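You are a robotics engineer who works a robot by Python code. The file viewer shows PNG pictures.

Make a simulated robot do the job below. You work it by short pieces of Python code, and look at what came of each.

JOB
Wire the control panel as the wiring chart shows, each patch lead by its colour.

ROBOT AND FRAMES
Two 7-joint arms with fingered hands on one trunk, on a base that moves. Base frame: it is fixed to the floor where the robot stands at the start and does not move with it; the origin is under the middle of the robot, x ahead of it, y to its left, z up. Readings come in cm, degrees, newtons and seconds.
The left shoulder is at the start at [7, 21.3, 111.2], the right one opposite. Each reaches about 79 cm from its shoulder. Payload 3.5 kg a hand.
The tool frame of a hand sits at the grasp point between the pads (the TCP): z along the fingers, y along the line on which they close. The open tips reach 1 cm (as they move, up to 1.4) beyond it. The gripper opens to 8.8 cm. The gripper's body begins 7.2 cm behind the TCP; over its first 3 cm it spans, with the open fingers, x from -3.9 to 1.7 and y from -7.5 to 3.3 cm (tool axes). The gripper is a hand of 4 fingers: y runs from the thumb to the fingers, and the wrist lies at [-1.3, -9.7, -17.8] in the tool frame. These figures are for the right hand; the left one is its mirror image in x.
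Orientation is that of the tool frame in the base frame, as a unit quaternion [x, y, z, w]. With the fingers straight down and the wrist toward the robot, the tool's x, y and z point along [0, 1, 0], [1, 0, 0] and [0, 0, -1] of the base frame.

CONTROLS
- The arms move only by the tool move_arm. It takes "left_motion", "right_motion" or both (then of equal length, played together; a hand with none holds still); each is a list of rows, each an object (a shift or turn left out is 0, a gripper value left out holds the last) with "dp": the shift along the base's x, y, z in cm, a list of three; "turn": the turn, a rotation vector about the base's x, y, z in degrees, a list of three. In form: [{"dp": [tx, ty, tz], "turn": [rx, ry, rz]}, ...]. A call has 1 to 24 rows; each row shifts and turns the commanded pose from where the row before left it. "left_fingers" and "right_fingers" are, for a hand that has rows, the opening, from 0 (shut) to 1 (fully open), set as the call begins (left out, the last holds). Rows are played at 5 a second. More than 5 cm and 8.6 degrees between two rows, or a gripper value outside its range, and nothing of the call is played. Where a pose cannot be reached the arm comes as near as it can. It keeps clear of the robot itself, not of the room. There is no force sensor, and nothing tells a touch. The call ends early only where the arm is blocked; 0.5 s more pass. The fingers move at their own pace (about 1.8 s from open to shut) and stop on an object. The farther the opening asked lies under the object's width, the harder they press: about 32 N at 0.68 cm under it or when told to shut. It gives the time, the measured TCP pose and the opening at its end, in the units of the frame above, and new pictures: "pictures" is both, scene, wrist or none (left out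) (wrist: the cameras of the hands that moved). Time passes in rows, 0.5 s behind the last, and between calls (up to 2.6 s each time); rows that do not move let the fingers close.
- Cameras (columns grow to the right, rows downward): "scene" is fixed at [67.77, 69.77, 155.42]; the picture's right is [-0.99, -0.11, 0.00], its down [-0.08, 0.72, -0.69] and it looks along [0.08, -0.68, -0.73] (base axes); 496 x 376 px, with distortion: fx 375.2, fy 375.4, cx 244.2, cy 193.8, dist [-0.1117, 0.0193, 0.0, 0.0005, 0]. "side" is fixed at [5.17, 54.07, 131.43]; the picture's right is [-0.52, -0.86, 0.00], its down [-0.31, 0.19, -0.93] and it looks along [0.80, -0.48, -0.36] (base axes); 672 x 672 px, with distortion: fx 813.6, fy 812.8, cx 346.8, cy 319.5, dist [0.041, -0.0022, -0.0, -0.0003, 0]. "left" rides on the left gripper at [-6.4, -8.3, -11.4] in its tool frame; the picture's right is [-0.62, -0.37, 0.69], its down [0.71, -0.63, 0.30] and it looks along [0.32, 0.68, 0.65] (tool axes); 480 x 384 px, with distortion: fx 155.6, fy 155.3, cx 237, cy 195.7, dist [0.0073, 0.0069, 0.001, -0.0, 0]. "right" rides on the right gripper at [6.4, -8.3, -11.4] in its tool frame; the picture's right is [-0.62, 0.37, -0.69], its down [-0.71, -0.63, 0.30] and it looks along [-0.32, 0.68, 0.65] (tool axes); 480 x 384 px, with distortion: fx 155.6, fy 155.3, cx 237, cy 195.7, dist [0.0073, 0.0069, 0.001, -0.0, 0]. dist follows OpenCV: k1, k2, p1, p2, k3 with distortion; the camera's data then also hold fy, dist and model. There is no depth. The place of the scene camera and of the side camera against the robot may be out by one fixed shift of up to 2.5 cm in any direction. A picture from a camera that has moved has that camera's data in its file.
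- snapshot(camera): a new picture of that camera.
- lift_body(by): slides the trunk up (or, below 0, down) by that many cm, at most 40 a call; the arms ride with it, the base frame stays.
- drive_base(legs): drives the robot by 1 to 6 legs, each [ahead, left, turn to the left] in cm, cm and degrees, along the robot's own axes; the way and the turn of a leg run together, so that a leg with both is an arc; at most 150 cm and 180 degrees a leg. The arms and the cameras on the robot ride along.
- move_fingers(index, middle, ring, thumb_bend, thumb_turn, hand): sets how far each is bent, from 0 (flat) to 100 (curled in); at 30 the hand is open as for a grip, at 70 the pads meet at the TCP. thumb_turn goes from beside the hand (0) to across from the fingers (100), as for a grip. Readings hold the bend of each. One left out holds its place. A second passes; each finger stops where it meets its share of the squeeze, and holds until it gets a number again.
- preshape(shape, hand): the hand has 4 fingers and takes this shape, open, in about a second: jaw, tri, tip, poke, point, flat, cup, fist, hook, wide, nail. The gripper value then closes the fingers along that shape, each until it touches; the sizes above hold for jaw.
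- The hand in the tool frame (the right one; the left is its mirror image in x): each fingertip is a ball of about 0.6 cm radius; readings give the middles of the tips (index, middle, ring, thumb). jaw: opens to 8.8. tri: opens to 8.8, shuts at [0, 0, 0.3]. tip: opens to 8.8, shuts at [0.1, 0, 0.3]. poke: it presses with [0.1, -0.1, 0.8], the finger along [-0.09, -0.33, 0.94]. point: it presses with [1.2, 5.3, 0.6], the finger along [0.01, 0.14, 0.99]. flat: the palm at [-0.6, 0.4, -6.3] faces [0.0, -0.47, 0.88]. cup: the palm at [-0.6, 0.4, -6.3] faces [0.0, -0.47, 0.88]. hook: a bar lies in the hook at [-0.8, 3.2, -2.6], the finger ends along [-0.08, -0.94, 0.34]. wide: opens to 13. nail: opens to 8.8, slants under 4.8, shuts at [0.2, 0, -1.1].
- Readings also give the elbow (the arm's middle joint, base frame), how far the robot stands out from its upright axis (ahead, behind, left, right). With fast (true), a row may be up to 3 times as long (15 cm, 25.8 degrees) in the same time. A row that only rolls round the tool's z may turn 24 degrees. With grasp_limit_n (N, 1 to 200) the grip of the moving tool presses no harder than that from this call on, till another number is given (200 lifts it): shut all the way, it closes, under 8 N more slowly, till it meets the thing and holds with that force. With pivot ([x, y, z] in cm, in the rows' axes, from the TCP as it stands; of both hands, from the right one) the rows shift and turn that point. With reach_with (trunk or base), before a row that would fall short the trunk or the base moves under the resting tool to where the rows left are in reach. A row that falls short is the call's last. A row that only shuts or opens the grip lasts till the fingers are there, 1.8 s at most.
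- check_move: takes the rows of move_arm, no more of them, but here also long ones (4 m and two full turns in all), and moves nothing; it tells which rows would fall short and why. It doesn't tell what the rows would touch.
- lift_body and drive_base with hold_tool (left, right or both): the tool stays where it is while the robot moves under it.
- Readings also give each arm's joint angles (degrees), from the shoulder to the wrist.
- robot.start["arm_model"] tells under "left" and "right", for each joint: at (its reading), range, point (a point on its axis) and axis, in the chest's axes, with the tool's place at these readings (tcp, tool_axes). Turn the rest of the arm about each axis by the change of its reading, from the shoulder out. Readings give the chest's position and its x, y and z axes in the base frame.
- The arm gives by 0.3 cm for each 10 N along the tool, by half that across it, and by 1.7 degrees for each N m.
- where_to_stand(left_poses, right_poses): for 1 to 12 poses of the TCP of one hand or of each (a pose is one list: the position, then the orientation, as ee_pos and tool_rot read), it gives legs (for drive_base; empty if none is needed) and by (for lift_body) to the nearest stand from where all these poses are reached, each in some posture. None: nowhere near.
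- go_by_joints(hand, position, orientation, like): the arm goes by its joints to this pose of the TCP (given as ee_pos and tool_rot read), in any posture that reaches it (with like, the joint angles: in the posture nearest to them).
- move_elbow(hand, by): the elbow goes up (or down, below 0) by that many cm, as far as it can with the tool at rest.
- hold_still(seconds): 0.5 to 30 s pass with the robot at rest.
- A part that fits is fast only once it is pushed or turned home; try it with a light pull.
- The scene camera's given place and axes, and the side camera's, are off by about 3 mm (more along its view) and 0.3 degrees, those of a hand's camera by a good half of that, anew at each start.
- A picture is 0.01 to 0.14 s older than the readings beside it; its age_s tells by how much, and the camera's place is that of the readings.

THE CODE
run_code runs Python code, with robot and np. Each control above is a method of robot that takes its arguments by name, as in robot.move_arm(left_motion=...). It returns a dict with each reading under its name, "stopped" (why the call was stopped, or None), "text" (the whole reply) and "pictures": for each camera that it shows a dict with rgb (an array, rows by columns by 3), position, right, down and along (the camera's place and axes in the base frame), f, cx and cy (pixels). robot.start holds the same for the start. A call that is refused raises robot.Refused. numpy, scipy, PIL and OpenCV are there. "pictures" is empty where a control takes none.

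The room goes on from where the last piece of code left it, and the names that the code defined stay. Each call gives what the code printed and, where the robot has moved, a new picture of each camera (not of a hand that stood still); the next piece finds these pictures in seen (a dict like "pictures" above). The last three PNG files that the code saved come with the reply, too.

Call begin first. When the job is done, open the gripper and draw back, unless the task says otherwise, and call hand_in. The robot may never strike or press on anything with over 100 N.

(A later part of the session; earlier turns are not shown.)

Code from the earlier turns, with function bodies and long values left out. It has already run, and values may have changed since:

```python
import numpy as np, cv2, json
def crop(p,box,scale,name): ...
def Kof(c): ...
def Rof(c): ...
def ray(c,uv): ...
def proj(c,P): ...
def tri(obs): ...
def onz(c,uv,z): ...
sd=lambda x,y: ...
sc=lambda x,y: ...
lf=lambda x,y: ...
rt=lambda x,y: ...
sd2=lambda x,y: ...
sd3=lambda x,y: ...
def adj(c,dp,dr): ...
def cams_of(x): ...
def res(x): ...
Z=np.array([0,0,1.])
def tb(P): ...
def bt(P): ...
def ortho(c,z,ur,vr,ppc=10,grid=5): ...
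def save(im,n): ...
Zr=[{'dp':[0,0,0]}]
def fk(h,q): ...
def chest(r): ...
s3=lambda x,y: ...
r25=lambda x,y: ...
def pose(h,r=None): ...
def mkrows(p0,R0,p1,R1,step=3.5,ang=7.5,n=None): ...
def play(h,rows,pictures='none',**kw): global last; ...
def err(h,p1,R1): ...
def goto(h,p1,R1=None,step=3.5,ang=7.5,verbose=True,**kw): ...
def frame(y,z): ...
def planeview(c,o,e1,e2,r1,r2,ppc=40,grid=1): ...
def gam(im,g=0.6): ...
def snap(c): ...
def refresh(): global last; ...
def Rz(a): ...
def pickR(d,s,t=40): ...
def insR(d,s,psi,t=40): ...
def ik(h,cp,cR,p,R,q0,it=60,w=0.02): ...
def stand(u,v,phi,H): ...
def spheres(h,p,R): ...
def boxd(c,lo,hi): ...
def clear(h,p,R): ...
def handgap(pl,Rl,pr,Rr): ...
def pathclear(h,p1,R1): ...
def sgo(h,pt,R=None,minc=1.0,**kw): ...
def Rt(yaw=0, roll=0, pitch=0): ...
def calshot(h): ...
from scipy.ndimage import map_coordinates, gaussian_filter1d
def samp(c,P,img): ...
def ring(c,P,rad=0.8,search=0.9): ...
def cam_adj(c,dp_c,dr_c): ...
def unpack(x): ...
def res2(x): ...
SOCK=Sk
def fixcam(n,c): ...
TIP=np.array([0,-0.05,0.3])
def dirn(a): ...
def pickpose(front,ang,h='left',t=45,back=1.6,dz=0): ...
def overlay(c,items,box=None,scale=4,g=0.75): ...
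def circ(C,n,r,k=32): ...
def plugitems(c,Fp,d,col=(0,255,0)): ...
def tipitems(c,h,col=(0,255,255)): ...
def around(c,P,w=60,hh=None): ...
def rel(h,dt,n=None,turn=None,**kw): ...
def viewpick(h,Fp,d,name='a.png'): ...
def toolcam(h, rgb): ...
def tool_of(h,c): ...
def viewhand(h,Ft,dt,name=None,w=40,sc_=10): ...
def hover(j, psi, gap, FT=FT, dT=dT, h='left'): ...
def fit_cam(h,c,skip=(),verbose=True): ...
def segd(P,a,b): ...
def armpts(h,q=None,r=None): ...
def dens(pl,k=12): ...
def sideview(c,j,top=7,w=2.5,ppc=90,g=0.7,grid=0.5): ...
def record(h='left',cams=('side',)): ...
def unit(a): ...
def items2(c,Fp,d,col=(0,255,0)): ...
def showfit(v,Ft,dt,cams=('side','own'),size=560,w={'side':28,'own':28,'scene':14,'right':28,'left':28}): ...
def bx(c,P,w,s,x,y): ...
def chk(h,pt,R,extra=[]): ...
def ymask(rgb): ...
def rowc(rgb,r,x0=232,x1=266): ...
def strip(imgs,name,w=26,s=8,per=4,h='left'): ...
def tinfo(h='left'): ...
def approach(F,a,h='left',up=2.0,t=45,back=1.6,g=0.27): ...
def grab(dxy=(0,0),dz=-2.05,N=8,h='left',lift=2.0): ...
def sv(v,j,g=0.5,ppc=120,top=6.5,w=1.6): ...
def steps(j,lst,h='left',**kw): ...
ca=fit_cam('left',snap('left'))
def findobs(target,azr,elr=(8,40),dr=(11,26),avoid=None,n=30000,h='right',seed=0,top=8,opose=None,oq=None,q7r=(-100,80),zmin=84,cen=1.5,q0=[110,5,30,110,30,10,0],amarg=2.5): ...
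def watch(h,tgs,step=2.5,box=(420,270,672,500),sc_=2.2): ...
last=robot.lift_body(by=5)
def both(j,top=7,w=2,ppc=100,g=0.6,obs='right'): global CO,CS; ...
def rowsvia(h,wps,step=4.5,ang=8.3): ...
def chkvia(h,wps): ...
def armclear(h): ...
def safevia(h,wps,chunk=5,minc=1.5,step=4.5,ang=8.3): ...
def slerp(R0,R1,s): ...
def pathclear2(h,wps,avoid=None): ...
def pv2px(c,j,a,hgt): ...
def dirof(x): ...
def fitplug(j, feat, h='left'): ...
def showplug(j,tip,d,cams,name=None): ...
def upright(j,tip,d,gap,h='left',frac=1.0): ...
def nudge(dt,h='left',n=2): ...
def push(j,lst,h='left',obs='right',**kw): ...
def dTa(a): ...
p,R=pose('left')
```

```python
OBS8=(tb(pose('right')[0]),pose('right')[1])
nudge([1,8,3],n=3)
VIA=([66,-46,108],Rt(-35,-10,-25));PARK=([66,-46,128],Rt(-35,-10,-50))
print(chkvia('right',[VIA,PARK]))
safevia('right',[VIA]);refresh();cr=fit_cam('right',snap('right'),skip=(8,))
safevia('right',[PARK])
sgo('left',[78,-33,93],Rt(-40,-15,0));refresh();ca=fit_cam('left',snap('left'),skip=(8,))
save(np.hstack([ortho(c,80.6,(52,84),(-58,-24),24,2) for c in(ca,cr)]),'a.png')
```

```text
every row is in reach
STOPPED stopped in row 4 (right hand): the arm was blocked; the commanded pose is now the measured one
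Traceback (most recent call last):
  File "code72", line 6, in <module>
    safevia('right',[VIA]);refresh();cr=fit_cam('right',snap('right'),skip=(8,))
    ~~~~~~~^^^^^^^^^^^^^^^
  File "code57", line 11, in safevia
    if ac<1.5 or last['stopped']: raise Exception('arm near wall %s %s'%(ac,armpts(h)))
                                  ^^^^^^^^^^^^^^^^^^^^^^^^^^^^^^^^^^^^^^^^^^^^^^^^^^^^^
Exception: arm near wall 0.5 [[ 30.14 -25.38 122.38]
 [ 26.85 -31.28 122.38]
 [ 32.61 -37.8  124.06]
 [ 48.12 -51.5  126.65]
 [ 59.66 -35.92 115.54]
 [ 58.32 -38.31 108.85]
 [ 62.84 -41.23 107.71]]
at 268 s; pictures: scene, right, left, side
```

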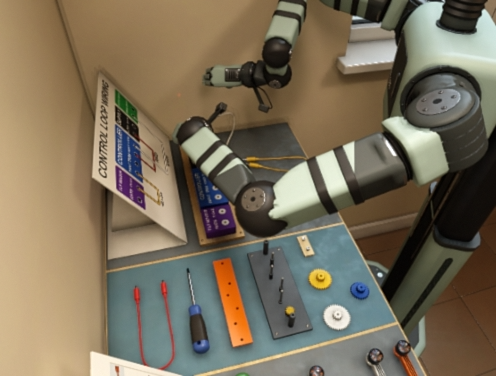

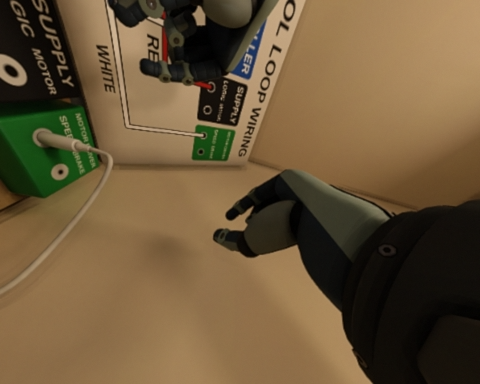

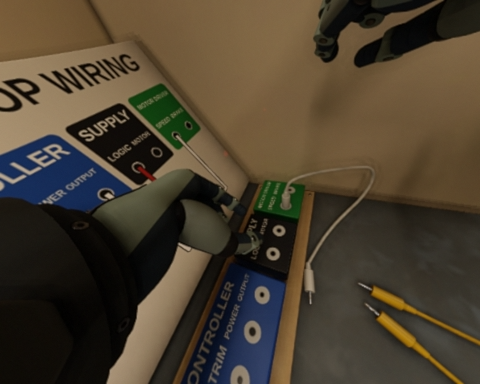

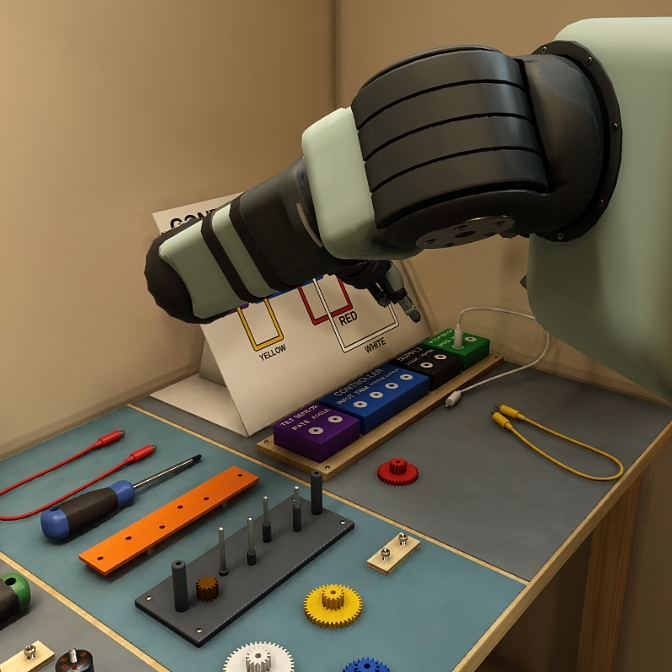

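```python
print(last['text'])
last=robot.move_elbow(hand='right',by=10);print(last['stopped'],last['right_joint angles'],tb(last['right_elbow']),tb(pose('right')[0]))
```

```text
time_s: 268.3
left_ee_pos: [88.42, -8.67, 92.0]
left_tool_rot: [0.799, 0.516, -0.261, 0.168]
left_finger_gap: 2.2
left_shape: tip
left_bend: [59.0, 93.0, 95.0, 61.0, 100.0]
left_fingertips: [[-0.07, 1.81, 0.24], [0.73, -0.3, -3.98], [2.18, -0.66, -4.73], [-0.09, -1.85, 0.28]]
left_joint angles: [59.0, 25.1, 115.3, 79.7, 43.1, 15.6, -65.2]
left_elbow: [68.02, 28.63, 109.03]
right_ee_pos: [86.53, -21.08, 101.97]
right_tool_rot: [0.482, 0.716, -0.118, 0.491]
right_finger_gap: 1.34
right_shape: tip
right_bend: [64.0, 93.0, 95.0, 65.0, 100.0]
right_fingertips: [[0.06, 1.27, 0.24], [-0.69, -0.33, -3.93], [-2.19, -0.64, -4.61], [0.04, -1.3, 0.33]]
right_joint angles: [101.6, 19.1, 58.1, 113.2, 82.2, 77.6, -33.9]
right_elbow: [62.97, -31.3, 126.72]
right joints allow a turn about the tool's z of: [0.0, 0.0]
trunk travel left (down, up): [-78.7, 5.3]
robot x, y, heading: [31.96, 2.26, -8.4]
stands out: [62.0, 26.5, 39.2, 35.2]
chest position: [32.64, 2.21, 122.34]
chest axes: [[0.9892, -0.1465, -0.003], [0.1465, 0.9892, -0.0011], [0.0031, 0.0006, 1.0]]
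stopped in row 4 (right hand): the arm was blocked; the commanded pose is now the measured one
None [117.7, -7.2, 29.0, 114.7, 74.9, 62.5, -2.4] [ 52.63 -40.02 133.4 ] [ 73.46 -50.31 102.12]
at 270 s; pictures: scene, side
```

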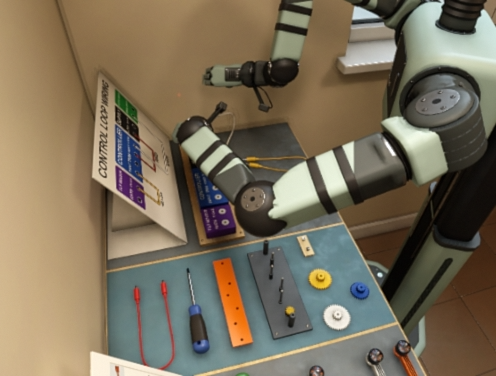

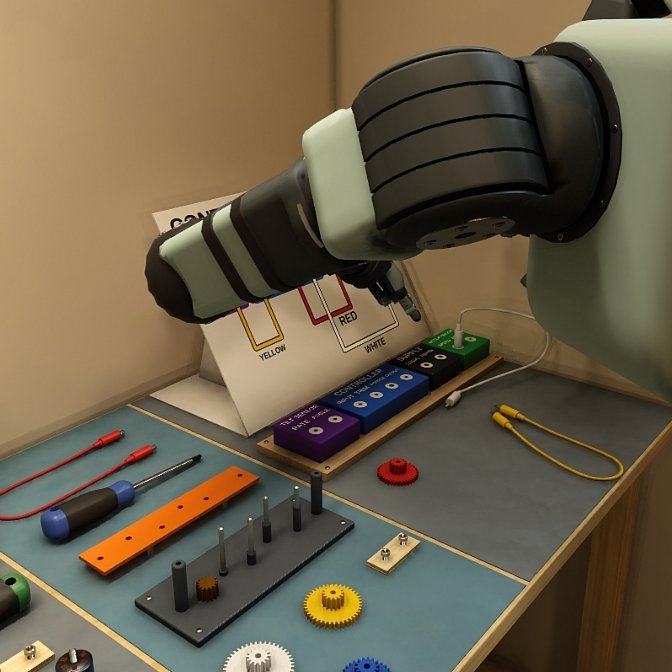

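```python
def drive_t(du,dv,turn=0,**kw):
    global last
    hd=last['robot x, y, heading'][2];d=Rz(-hd)@bt([du,dv,0])
    legs=[[float(d[0]),float(d[1]),0]]+([[0,0,turn]] if turn else [])
    last=robot.drive_base(legs=legs,**kw);cp,cR=chest(last)
    print(last['stopped'],'chest',tb(cp),'heading',last['robot x, y, heading'][2]-20.65,'right shoulder',tb(cp+cR@[6.7,-21.3,0]),'hands',tb(pose('left')[0]),tb(pose('right')[0]))
drive_t(0,10)
def safevia(h,wps,chunk=2,minc=1.5,step=3.5,ang=6.5,lim=-46):
    global last
    for pt,R in wps:
        c=pathclear(h,bt(pt),R)
        if min(c.values())<minc: raise Exception('clearance %s'%c)
        rows=mkrows(*pose(h),bt(pt),R,step,ang);worst=0
        for i in range(0,len(rows),chunk):
            play(h,rows[i:i+chunk]);ev=tb(last[h+'_elbow'])[1];worst=min(worst,ev)
            if last['stopped']: raise Exception('stopped')
            if ev<lim: last=robot.move_elbow(hand=h,by=8);print('elbow raised',ev,tb(last[h+'_elbow']))
        print(h,'at',tb(pose(h)[0]),'err',*err(h,bt(pt),R),last[h+'_joint angles'],'elbow',tb(last[h+'_elbow']),'worst',round(worst,1))
cr=fit_cam('right',snap('right'),skip=(8,));cl=fit_cam('left',snap('left'),skip=(8,))
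VIA=([66,-38,108],Rt(-35,-10,-25));PARK=([66,-38,128],Rt(-35,-10,-50))
print(chkvia('right',[VIA,PARK]))
```

```text
None chest [ 31.21   0.58 122.33] heading -29.15 right shoulder [ 26.68 -21.28 122.32] hands [ 79.34 -29.4   91.86] [ 73.36 -40.25 102.11]
right sockets [5, 6, 7, 9] corr [ 0.03 -0.16 -0.02  0.11  0.04  0.04] cost 2.3
left sockets [1, 2, 3, 4, 5, 6, 7] corr [ 0.07  0.03 -0.02  0.02  0.04 -0.02] cost 0.7
every row is in reach
at 271 s; pictures: scene, right, left, side
```

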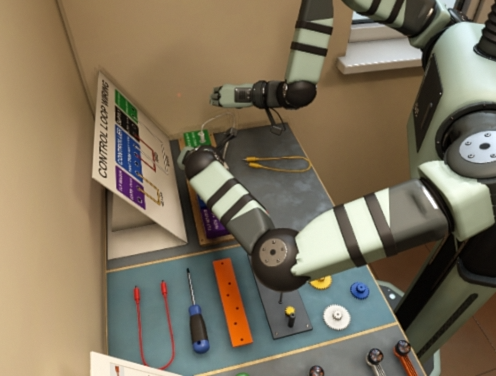

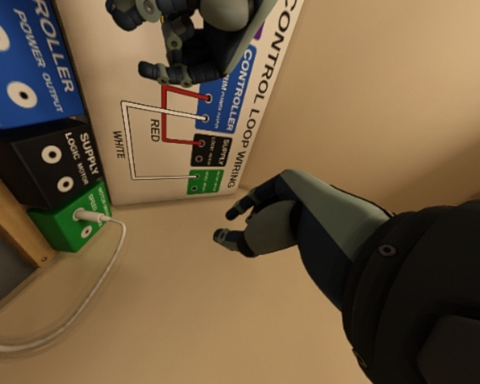

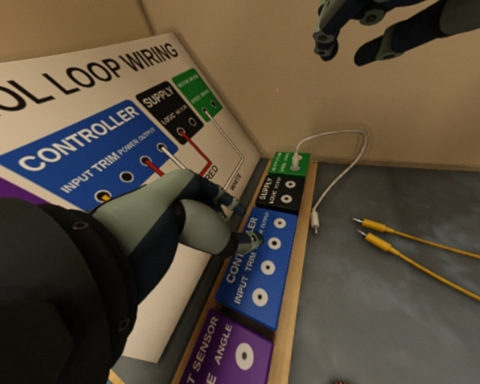

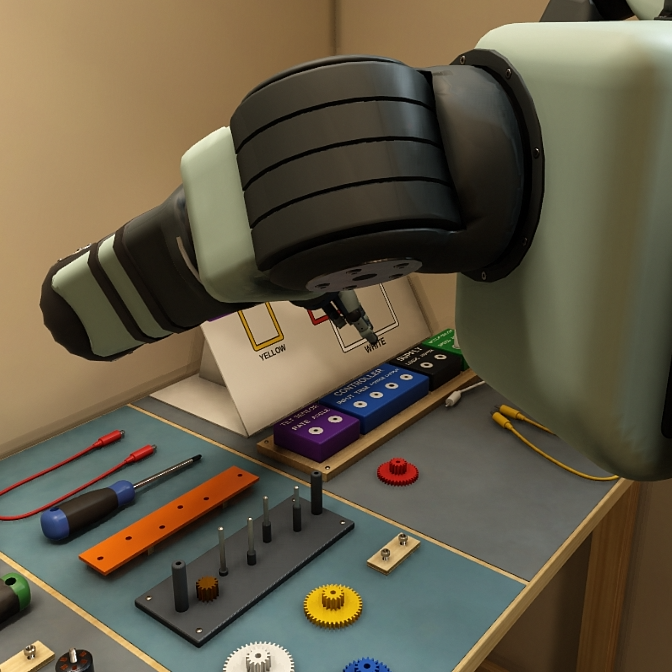

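```python
safevia('right',[VIA,PARK],lim=-44)
sgo('left',[80,-33,91],Rt(-35,-15,0));refresh();ca=fit_cam('left',snap('left'),skip=(8,))
save(np.hstack([ortho(c,80.6,(56,80),(-56,-28),30,2) for c in(ca,cl)]),'a.png')
```

```text
right at [ 65.87 -38.21 107.94] err [0.13 0.21 0.06] [ 0.3  -0.02  0.11] [142.1, 1.4, 37.5, 134.7, 67.4, 34.3, 38.9] elbow [ 44.37 -30.29 144.11] worst -30.3
right at [ 66.21 -37.7  127.92] err [-0.21 -0.3   0.08] [-0.24  0.05 -0.12] [167.8, 3.9, 44.2, 137.5, 74.7, 30.6, 39.1] elbow [ 33.81 -25.06 150.72] worst -28.0
left at [ 79.95 -32.97  90.94] err [ 0.05 -0.03  0.06] [-0.21  0.32  0.13] q [68.4, 10.3, 106.9, 71.2, 51.3, 40.0, -56.6] elbow [ 72.55   4.6  112.25] gap 2.2
left sockets [2, 3, 4, 5, 6, 7, 9] corr [-0.02 -0.04  0.09  0.01  0.01  0.1 ] cost 2.7
at 281 s; pictures: scene, right, left, side, a.png
```

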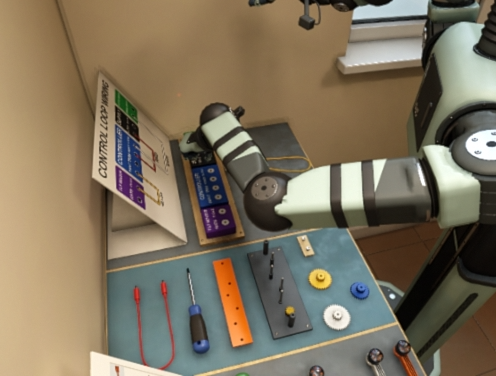

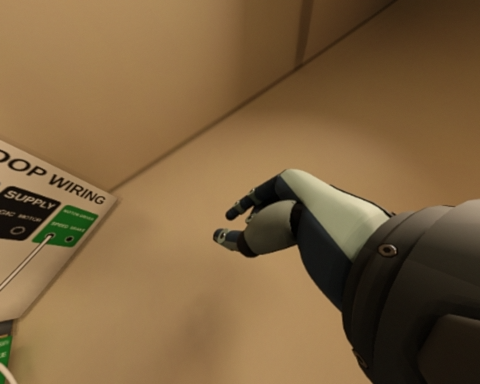

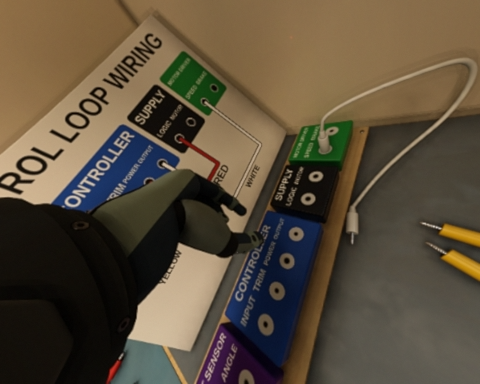

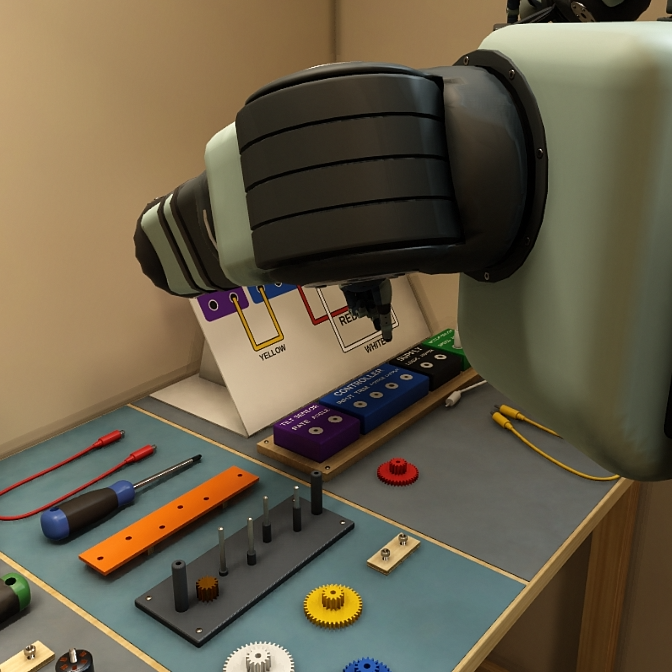

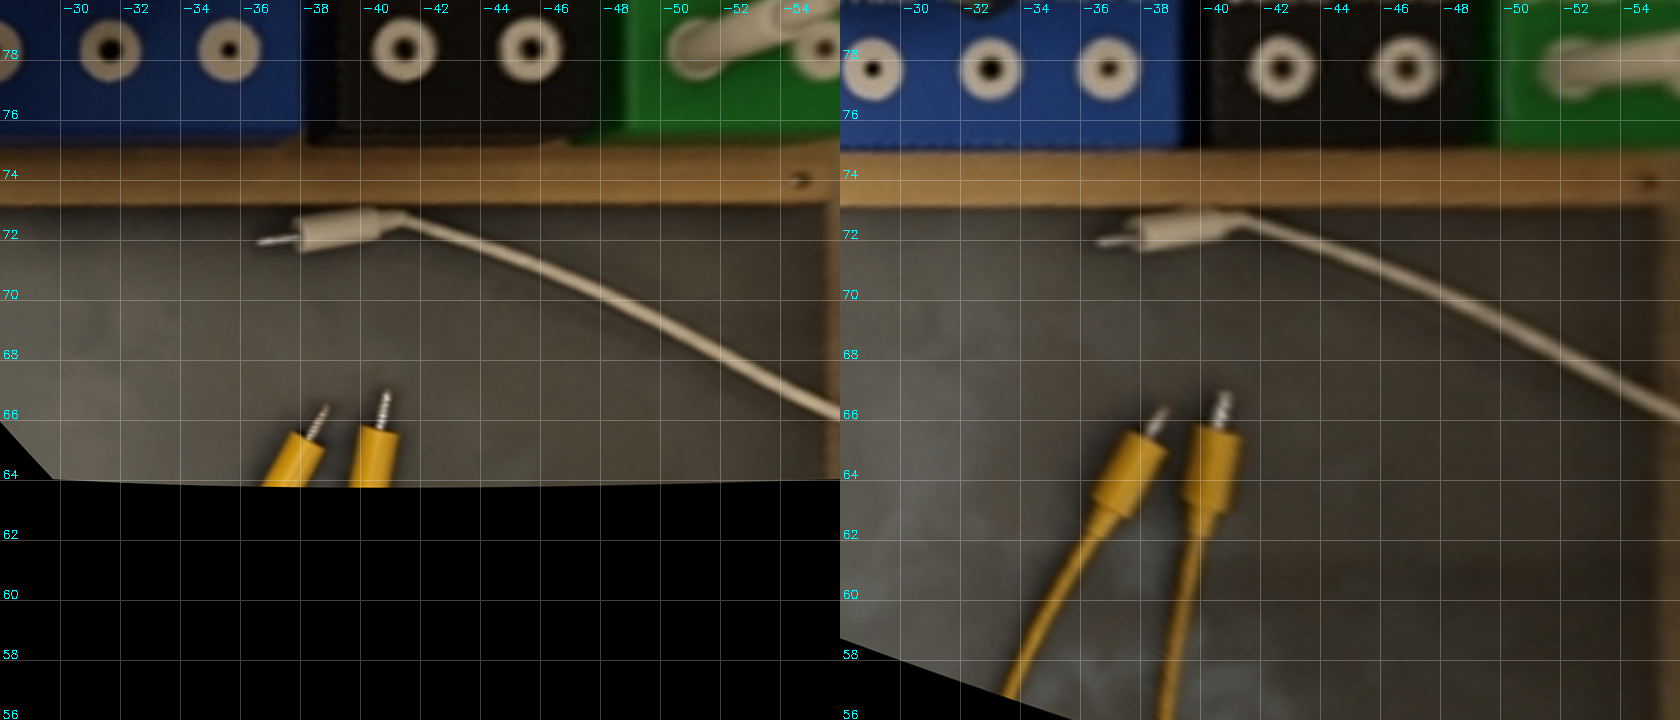

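```python
def ridge(c,pts,mask=None,half=3):
    # refine a rough polyline (pixels) onto a bright thin line
    P=dens(pts,8);img=c['rgb'].astype(float).mean(2) if mask is None else mask;out=[]
    T_=np.gradient(gaussian_filter1d(P,2,axis=0),axis=0);T_/=np.linalg.norm(T_,axis=1)[:,None]+1e-9;s=np.arange(-half,half+.01,.25)
    for p,t in zip(P,T_):
        n=np.array([-t[1],t[0]]);q=p+s[:,None]*n;v=map_coordinates(img,[q[:,1],q[:,0]],order=1);w=np.maximum(0,v-(v.max()+np.median(v))/2*0.95)**2
        out.append(p+n*(w@s)/(w.sum()+1e-9))
    return np.array(out)
print(tb(ca['position']),tb(cl['position']),tb(cr['position']))
la=ridge(ca,[(353,206),(375,180),(405,153),(440,122),(465,92),(474,70)],half=5)
cs=fixcam('side',snap('side'));ls=dens(ridge(cs,[(461,391),(470,387),(483,382)]),3)
for a in la[:22:2]:
    best=min((tri([(ca,a),(cs,b)]) for b in ls),key=lambda z:z[1][0]);print(a,tb(best[0]),best[1],tb(onz(ca,a,80.6)))
save(np.hstack([overlay(cs,[],(430,360,500,430),10),overlay(ca,[],(330,110,470,250),5)]),'a.png')
```

```text
[ 70.94 -30.65 103.63] [ 74.38 -22.02 104.94] [ 62.73 -28.85  99.88]
[353.2  206.17] [ 72.57 -41.45  80.73] [0.09, 0.09] [ 72.64 -41.45  80.6 ]
[359.02 198.34] [ 72.24 -42.64  80.74] [0.01, 0.01] [ 72.26 -42.71  80.6 ]
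[365.04 190.69] [ 71.83 -43.8   80.88] [0.01, 0.01] [ 71.85 -43.95  80.6 ]
[371.25 183.17] [ 71.42 -44.91  81.01] [0.02, 0.02] [ 71.41 -45.18  80.6 ]
[374.43 179.42] [ 71.23 -45.43  81.08] [0.06, 0.06] [ 71.19 -45.8   80.6 ]
[382.39 171.  ] [ 71.08 -46.24  81.1 ] [0.66, 0.66] [ 70.61 -47.19  80.6 ]
[390.62 162.88] [ 70.85 -46.8   81.29] [1.22, 1.22] [ 70.01 -48.52  80.6 ]
[399.16 155.13] [ 70.57 -47.09  81.65] [1.75, 1.75] [ 69.39 -49.79  80.6 ]
[403.49 151.3 ] [ 70.43 -47.16  81.87] [2.0, 2.0] [ 69.08 -50.4   80.6 ]
[413.69 142.66] [ 70.07 -47.14  82.47] [2.54, 2.54] [ 68.35 -51.77  80.6 ]
[424.03 134.2 ] [ 69.72 -46.95  83.12] [3.01, 3.01] [ 67.63 -53.09  80.6 ]
at 281 s; pictures: a.png
```

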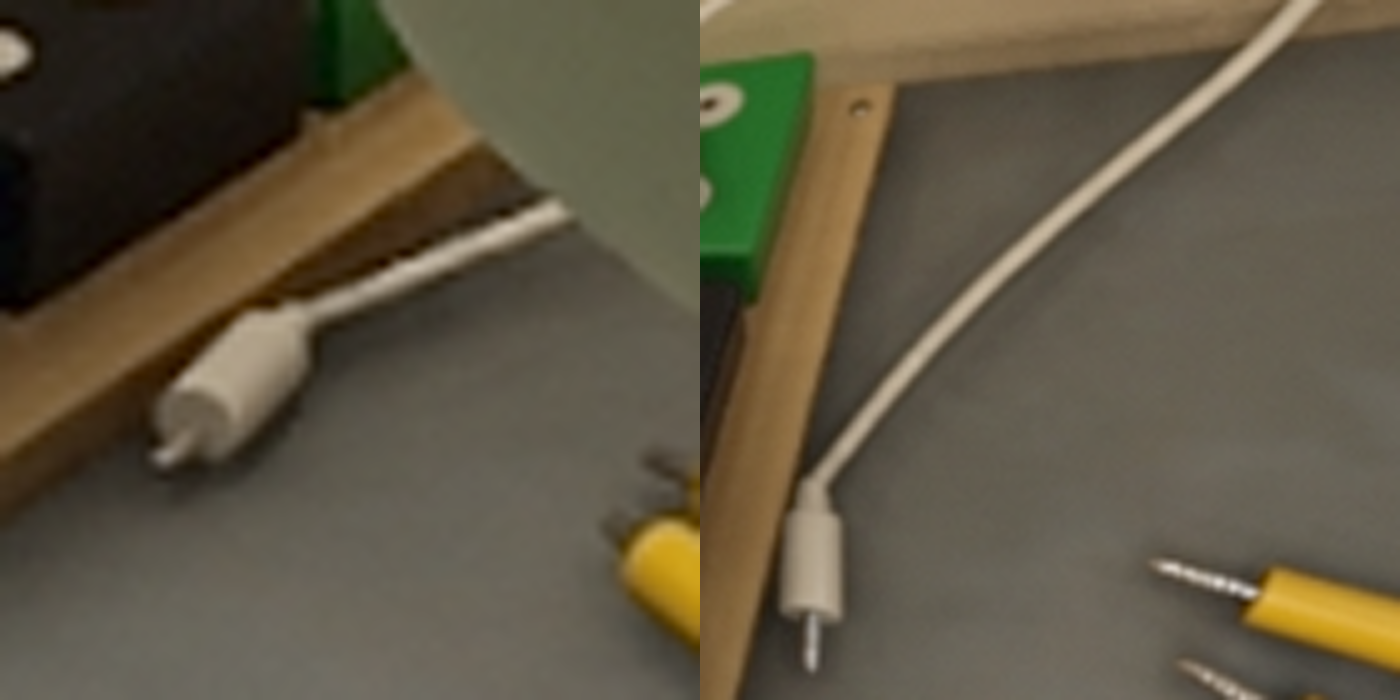

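```python
sgo('left',[79,-19,95],Rt(-40,-10,0))
last=robot.lift_body(by=-4,hold_tool='left')
PL_=np.array([70.9,-46.2,81.17]);RL=Rt(-21,-25,0);pL=tb(bt(PL_)-RL@TIP)
print(clear('right',bt(pL),RL))
LEAD=dens([(77.3,-48.3,88),(76.5,-49,90),(73,-51,90),(67,-53,88),(64,-52.5,85.5),(66.5,-51,83),(69,-49,81.7)],4)
wps=[([67,-40,106],Rt(-30,-10,-20)),([70,-44,92],Rt(-21,-25,0)),(pL+[0,0,2.5],RL)]
print(pathclear2('right',wps+[(pL,RL)],LEAD),chkvia('right',wps+[(pL,RL)]))
```

```text
left at [ 79.19 -18.88  94.89] err [-0.19 -0.12  0.11] [ 0.17 -0.42 -0.13] q [66.7, 33.9, 114.1, 105.4, 71.1, 39.5, -44.2] elbow [ 75.45  16.27 113.12] gap 2.2
{'table': (0.5, 0), 'panel': (-0.5, 6), 'wall': (8.5, 11), 'back': (32.3, 7), 'chart': (12.5, 6), 'posts': (22.4, 17)}
{'table': 0.5, 'panel': -0.5, 'wall': 8.5, 'back': 32.3, 'chart': 12.5, 'posts': 22.4, 'other': 8.4, 'lead': 2.3} every row is in reach
at 283 s; pictures: scene, right, left, side
```

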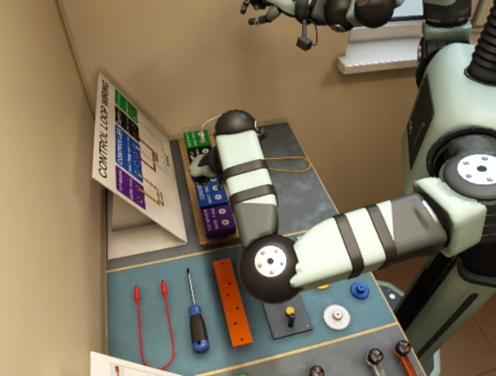

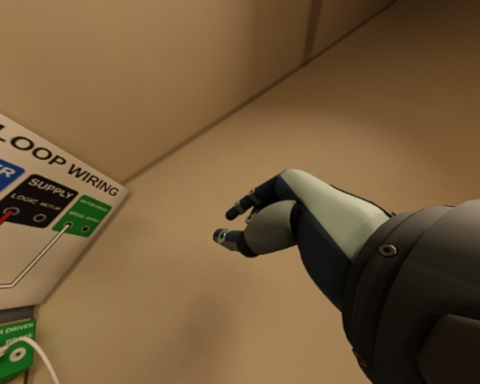

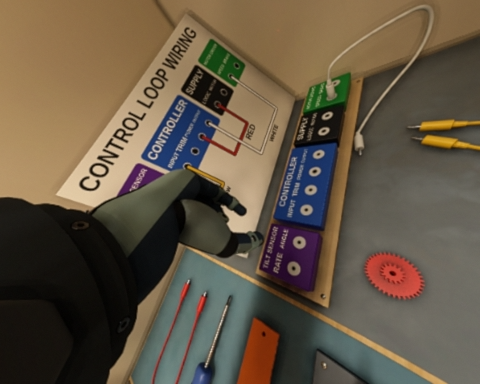

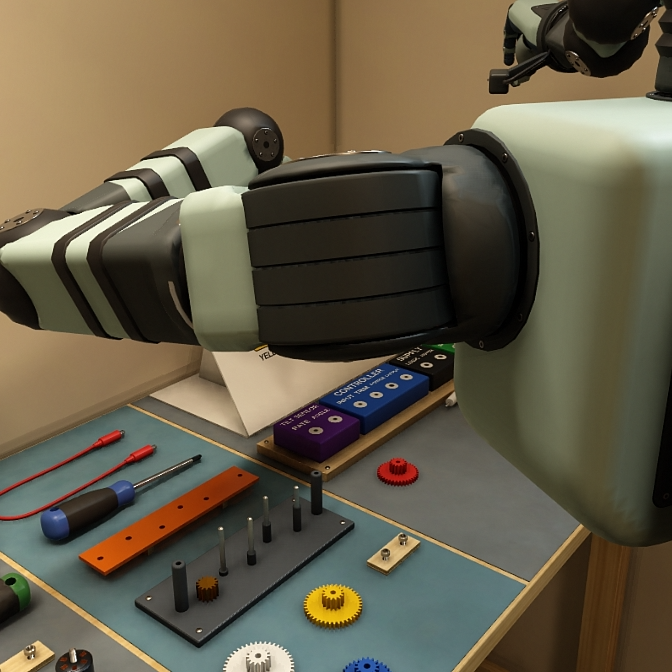

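```python
def clear(h,p,R):
    c,r=spheres(h,p,R)
    d={'table':boxd(c,(47.5,-57,70),(108,80,80))-r,'panel':np.minimum(boxd(c,(74.9,-54,70),(82.8,-14,83.85)),boxd(c,(73.15,-55.3,70),(84.3,-12.5,81.2)))-r,'wall':c[:,1]+57.4-r,'back':107.8-c[:,0]-r,
       'chart':np.hypot(np.maximum(0,(87.0-c[:,0])*.866+(c[:,2]-80)*.5),np.maximum(0,c[:,1]+14.5))-r,'posts':boxd(c,(65,-8,70),(74,14,85.5))-r}
    return {k:(round(float(v.min()),1),int(v.argmin())) for k,v in d.items()}
RL=Rt(-21,-25,-10);pL=tb(bt(PL_)-RL@TIP);print(clear('right',bt(pL),RL))
wps=[([67,-40,106],Rt(-30,-10,-20)),([70,-44,92],RL),(pL+[0,0,2.0],RL)]
print(pathclear2('right',wps+[(pL,RL)],LEAD));tx=chkvia('right',wps+[(pL,RL)]);print(tx)
if tx.startswith('every'):
    safevia('right',wps,minc=1.0,lim=-47)
    play('right',Zr*2,right_fingers=0.18);refresh()
    cr=fit_cam('right',snap('right'),skip=(8,));cl=fit_cam('left',snap('left'),skip=(8,));p,R=tool_of('right',cr);print(tb(p+R@TIP)-PL_,tb(cr['position']))
    it=[(bt(PL_),(0,255,0)),(bt([[72.57,-41.45,80.73],[71.83,-43.8,80.88],[71.23,-45.43,81.08],[70.85,-46.3,81.2]]),(255,0,0))]
    save(np.hstack([overlay(c,it,around(c,bt(PL_),45),8) for c in(cr,cl)]),'a.png')
```

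```text
{'table': (0.3, 1), 'panel': (0.5, 0), 'wall': (9.0, 11), 'back': (33.3, 7), 'chart': (12.8, 5), 'posts': (21.7, 17)}
{'table': 0.3, 'panel': 0.5, 'wall': 9.0, 'back': 33.3, 'chart': 12.8, 'posts': 21.7, 'other': 8.4, 'lead': 2.7}
every row is in reach
right at [ 67.02 -39.98 105.87] err [-0.02 -0.02  0.13] [ 0.04  0.14 -0.3 ] [145.8, 17.3, 37.1, 130.5, 54.9, 31.2, 9.6] elbow [ 38.72 -36.23 140.67] worst -36.2
right at [ 69.96 -44.    92.05] err [ 0.04 -0.   -0.05] [-0.43 -0.3   0.08] [121.7, 8.5, 28.9, 109.5, 47.1, 34.8, -9.8] elbow [ 47.91 -36.84 131.4 ] worst -37.3
right at [ 70.99 -45.91  83.51] err [-0.04 -0.18 -0.06] [0.18 0.11 0.15] [107.3, 7.1, 24.1, 97.5, 39.2, 40.9, -14.6] elbow [ 50.56 -37.55 124.22] worst -37.6
right sockets [5, 6, 7] corr [-0.1   0.04  0.14  0.01 -0.03 -0.02] cost 2.4
left sockets [0, 1, 2, 3, 4, 5, 6, 7] corr [ 0.03 -0.06  0.12  0.   -0.01  0.02] cost 2.0
[0.05 0.13 1.96] [ 65.86 -32.44  89.46]
at 293 s; pictures: scene, right, side, a.png
```

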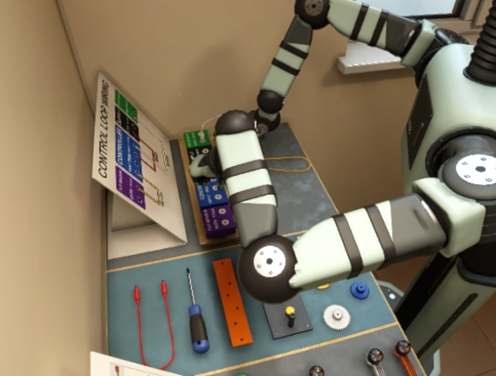

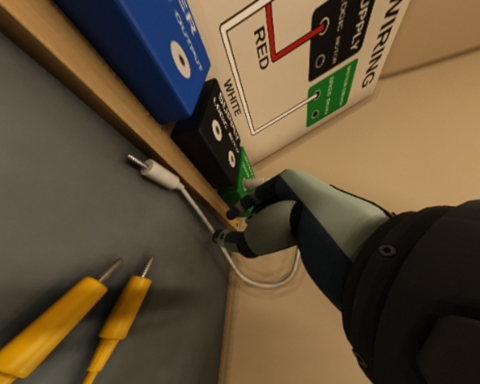

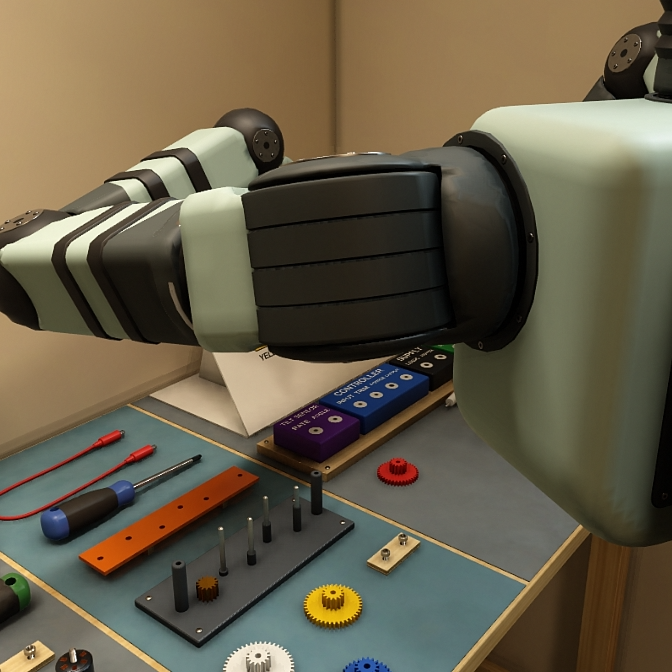

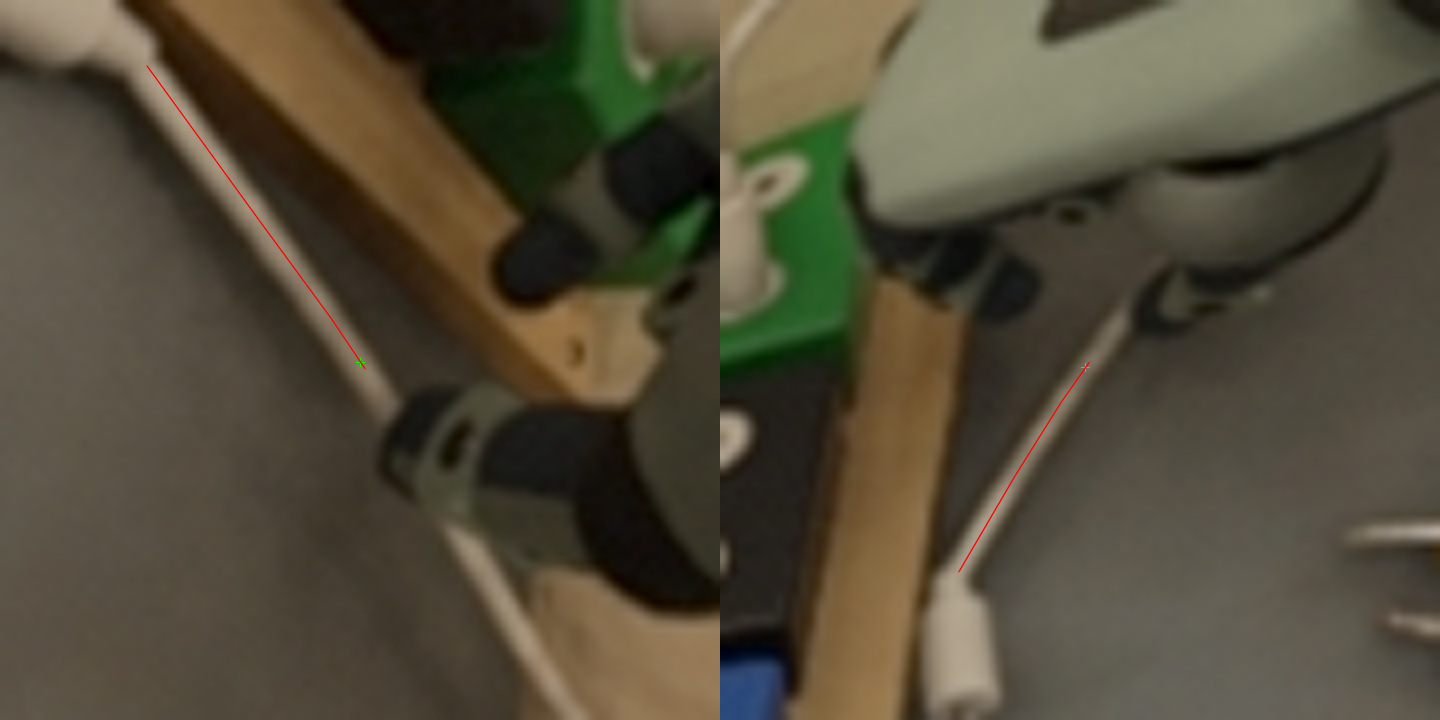

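```python
def two(P,w=35,s=8):
    out=[]
    for h in('right','left'):
        c=fixcam(h,snap(h));out.append(overlay(c,[],around(c,P,w),s,g=0.6))
    return np.vstack(out)
nudge([-0.07,-0.1,-2.05],'right',n=4);i0=two(bt(PL_),30,7)
play('right',Zr*10,right_fingers=0,grasp_limit_n=6);print(tinfo('right'));i1=two(bt(PL_),30,7)
nudge([-0.5,0,1.5],'right',n=3);print(tinfo('right'));i2=two(bt(PL_+[-.5,0,1.5]),30,7)
save(np.hstack([i0,i1,i2]),'a.png')
```

```text
(297.3, 0.0, [0.11, 0.48, 0.4], [-0.06, -0.27, 0.28])
(298.4, 0.0, [0.11, 0.48, 0.4], [-0.06, -0.27, 0.28])
at 299 s; pictures: scene, right, side, a.png
```

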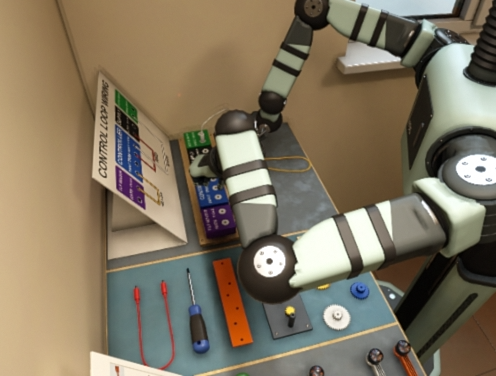

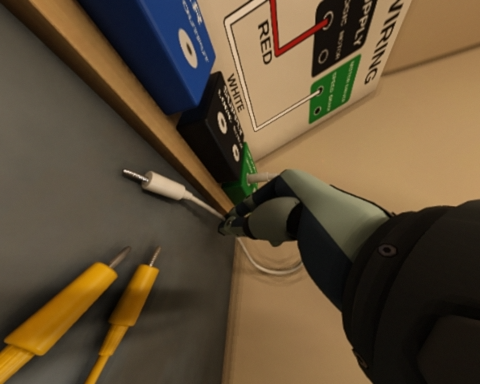

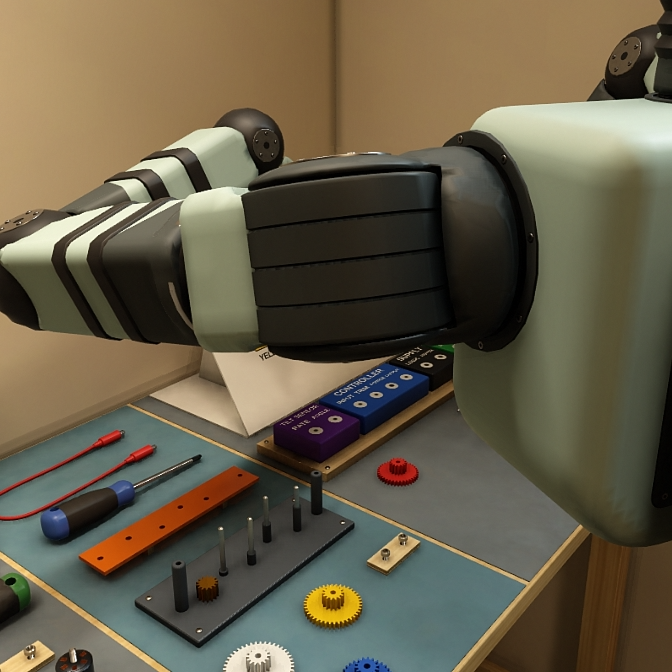

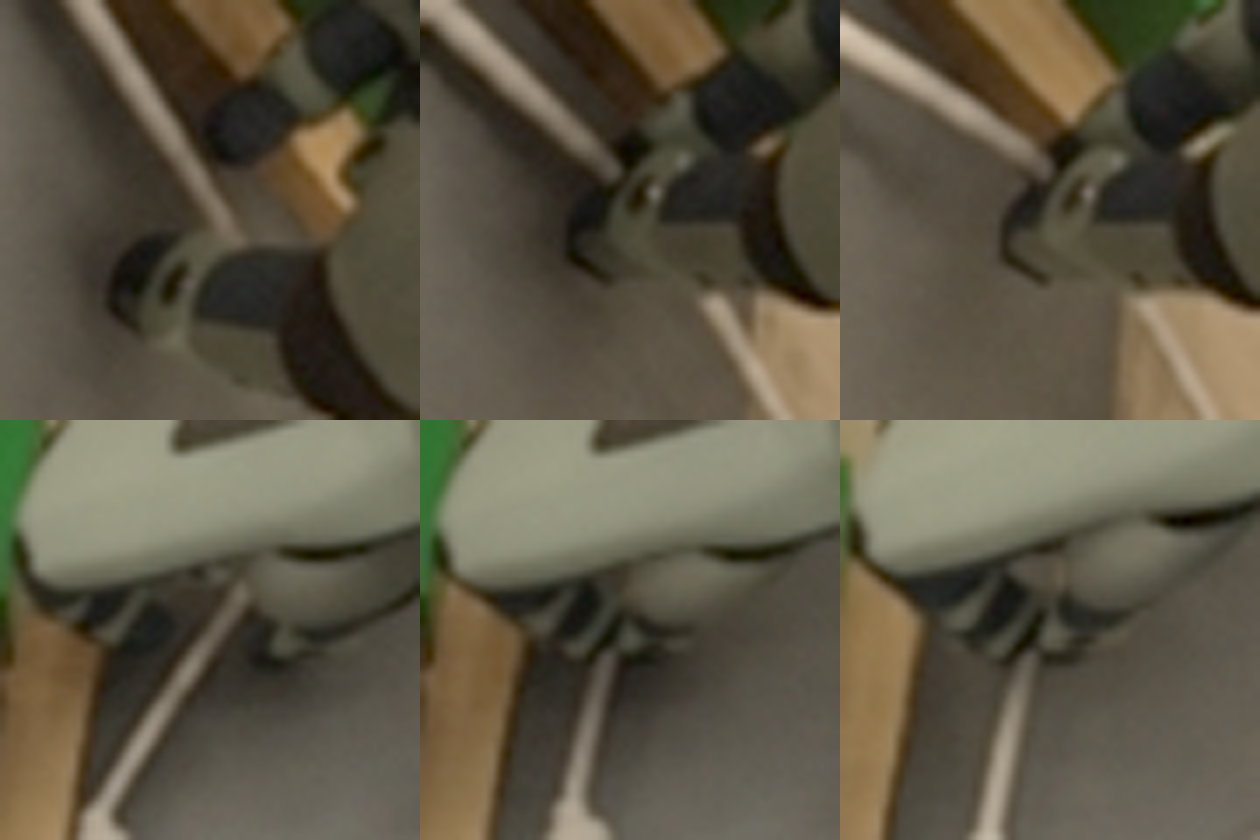

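```python
wps=[([69.5,-44,88],RL),([70,-39,92],Rt(20,5,-10))]
print(pathclear2('right',wps));tx=chkvia('right',wps);print(tx)
if tx.startswith('every'):
    safevia('right',wps,minc=1.0,lim=-47,chunk=4,step=1.5,ang=5)
    last=robot.hold_still(seconds=2)
    cr=fit_cam('right',snap('right'),skip=(8,));cl=fit_cam('left',snap('left'),skip=(8,));Pc=bt([68,-35,89.5])
    save(np.hstack([overlay(c,[],around(c,Pc,70),5) for c in(cr,cl)]),'a.png')
```

```text
{'table': 1.9, 'panel': 1.8, 'wall': 6.8, 'back': 34.0, 'chart': 14.1, 'posts': 21.3, 'other': 13.4}
every row is in reach
right at [ 69.65 -43.86  87.98] err [-0.15 -0.14  0.02] [ 0.18  0.07 -0.01] [115.1, 7.0, 27.4, 107.0, 46.8, 39.8, -8.1] elbow [ 49.75 -36.85 128.38] worst -36.9
right at [ 69.97 -39.17  91.98] err [0.03 0.17 0.02] [-0.22 -0.1   0.13] [122.5, 32.8, 15.6, 100.9, -15.7, -8.7, -67.1] elbow [ 38.84 -45.7  129.72] worst -45.7
right sockets [0, 1, 2, 3, 4, 5] corr [-0.02  0.07  0.13 -0.07  0.03  0.  ] cost 1.9
left sockets [0, 1, 2, 3, 4, 5, 6, 7] corr [-0.   -0.18  0.01  0.08  0.02  0.04] cost 3.0
at 307 s; pictures: scene, right, side, a.png
```

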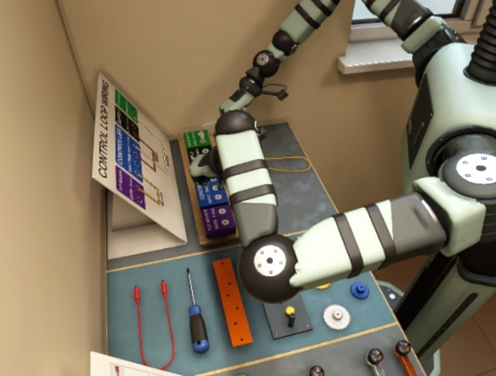

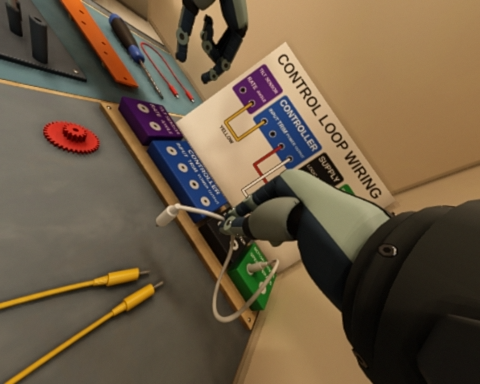

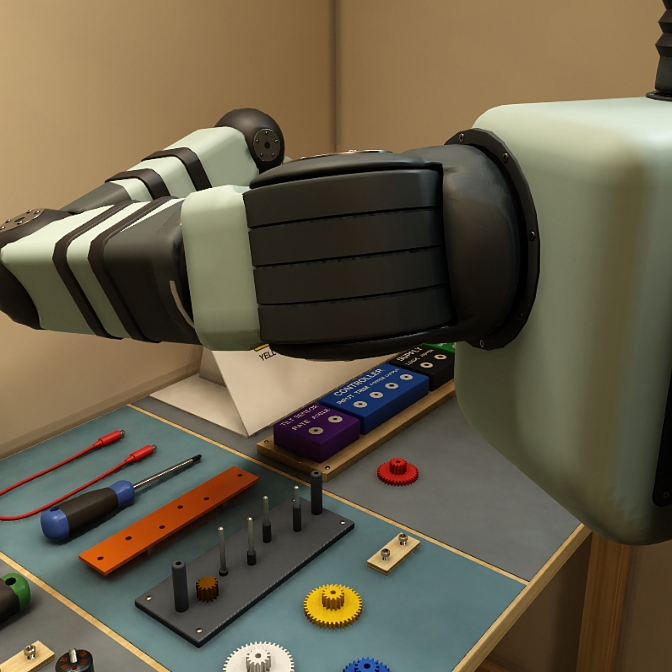

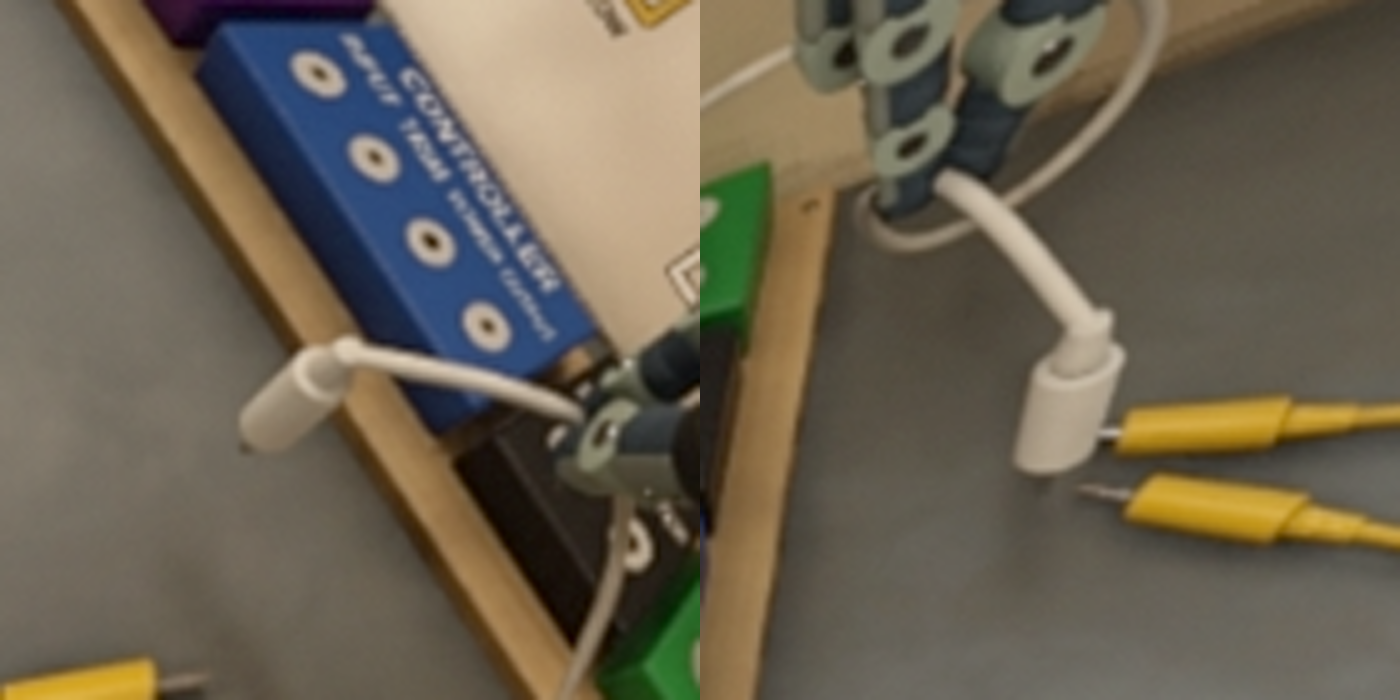

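```python
top,e=tri([(cr,bx(cr,Pc,70,5,347,349)),(cl,bx(cl,Pc,70,5,392,321))]);print(tb(top),e)
tp,e=tri([(cr,bx(cr,Pc,70,5,243,449)),(cl,bx(cl,Pc,70,5,342,488))]);print(tb(tp),e,np.linalg.norm(top-tp))
ims=[]
for i in range(3):
    refresh();c=fixcam('right',snap('right'));c2=fixcam('left',snap('left'));dd=unit(tp-top);ims.append(np.vstack([overlay(k,items2(k,top+3.6*dd,dd),around(k,top+2*dd,30),7) for k in(dict(cr,rgb=c['rgb']),dict(cl,rgb=c2['rgb']))]))
save(np.hstack(ims),'a.png')
for a in(30,36,42):
  for psi in(20,35,50):
    d_=dTa(a);F_=TIP+1.7*d_;ph,Rh=hover(5,psi,0,F_,d_);ph=ph+tb(top-5*Z-SOCK[5])
    q,e,m,ps=ik('left',*chest(last),bt(ph),Rh,last['left_joint angles'])
    print(a,psi,handgap(bt(ph),Rh,*pose('right')),min(v[0] for v in clear('left',bt(ph),Rh).values()),round(m),round(e,3))
```

```text
[ 67.58 -35.02  90.07] [0.01, 0.01]
[ 67.58 -35.12  85.19] [0.02, 0.02] 4.8849283396443335
30 20 0.6 5.8 34 0.0
30 35 1.1 5.7 35 0.0
30 50 1.7 5.8 33 0.0
36 20 0.8 5.3 35 0.0
36 35 1.2 5.3 38 0.0
36 50 1.9 5.4 37 0.0
42 20 0.9 4.9 35 0.0
42 35 1.4 4.9 39 0.0
42 50 2.2 5.0 40 0.0
at 309 s; pictures: scene, side, a.png
```

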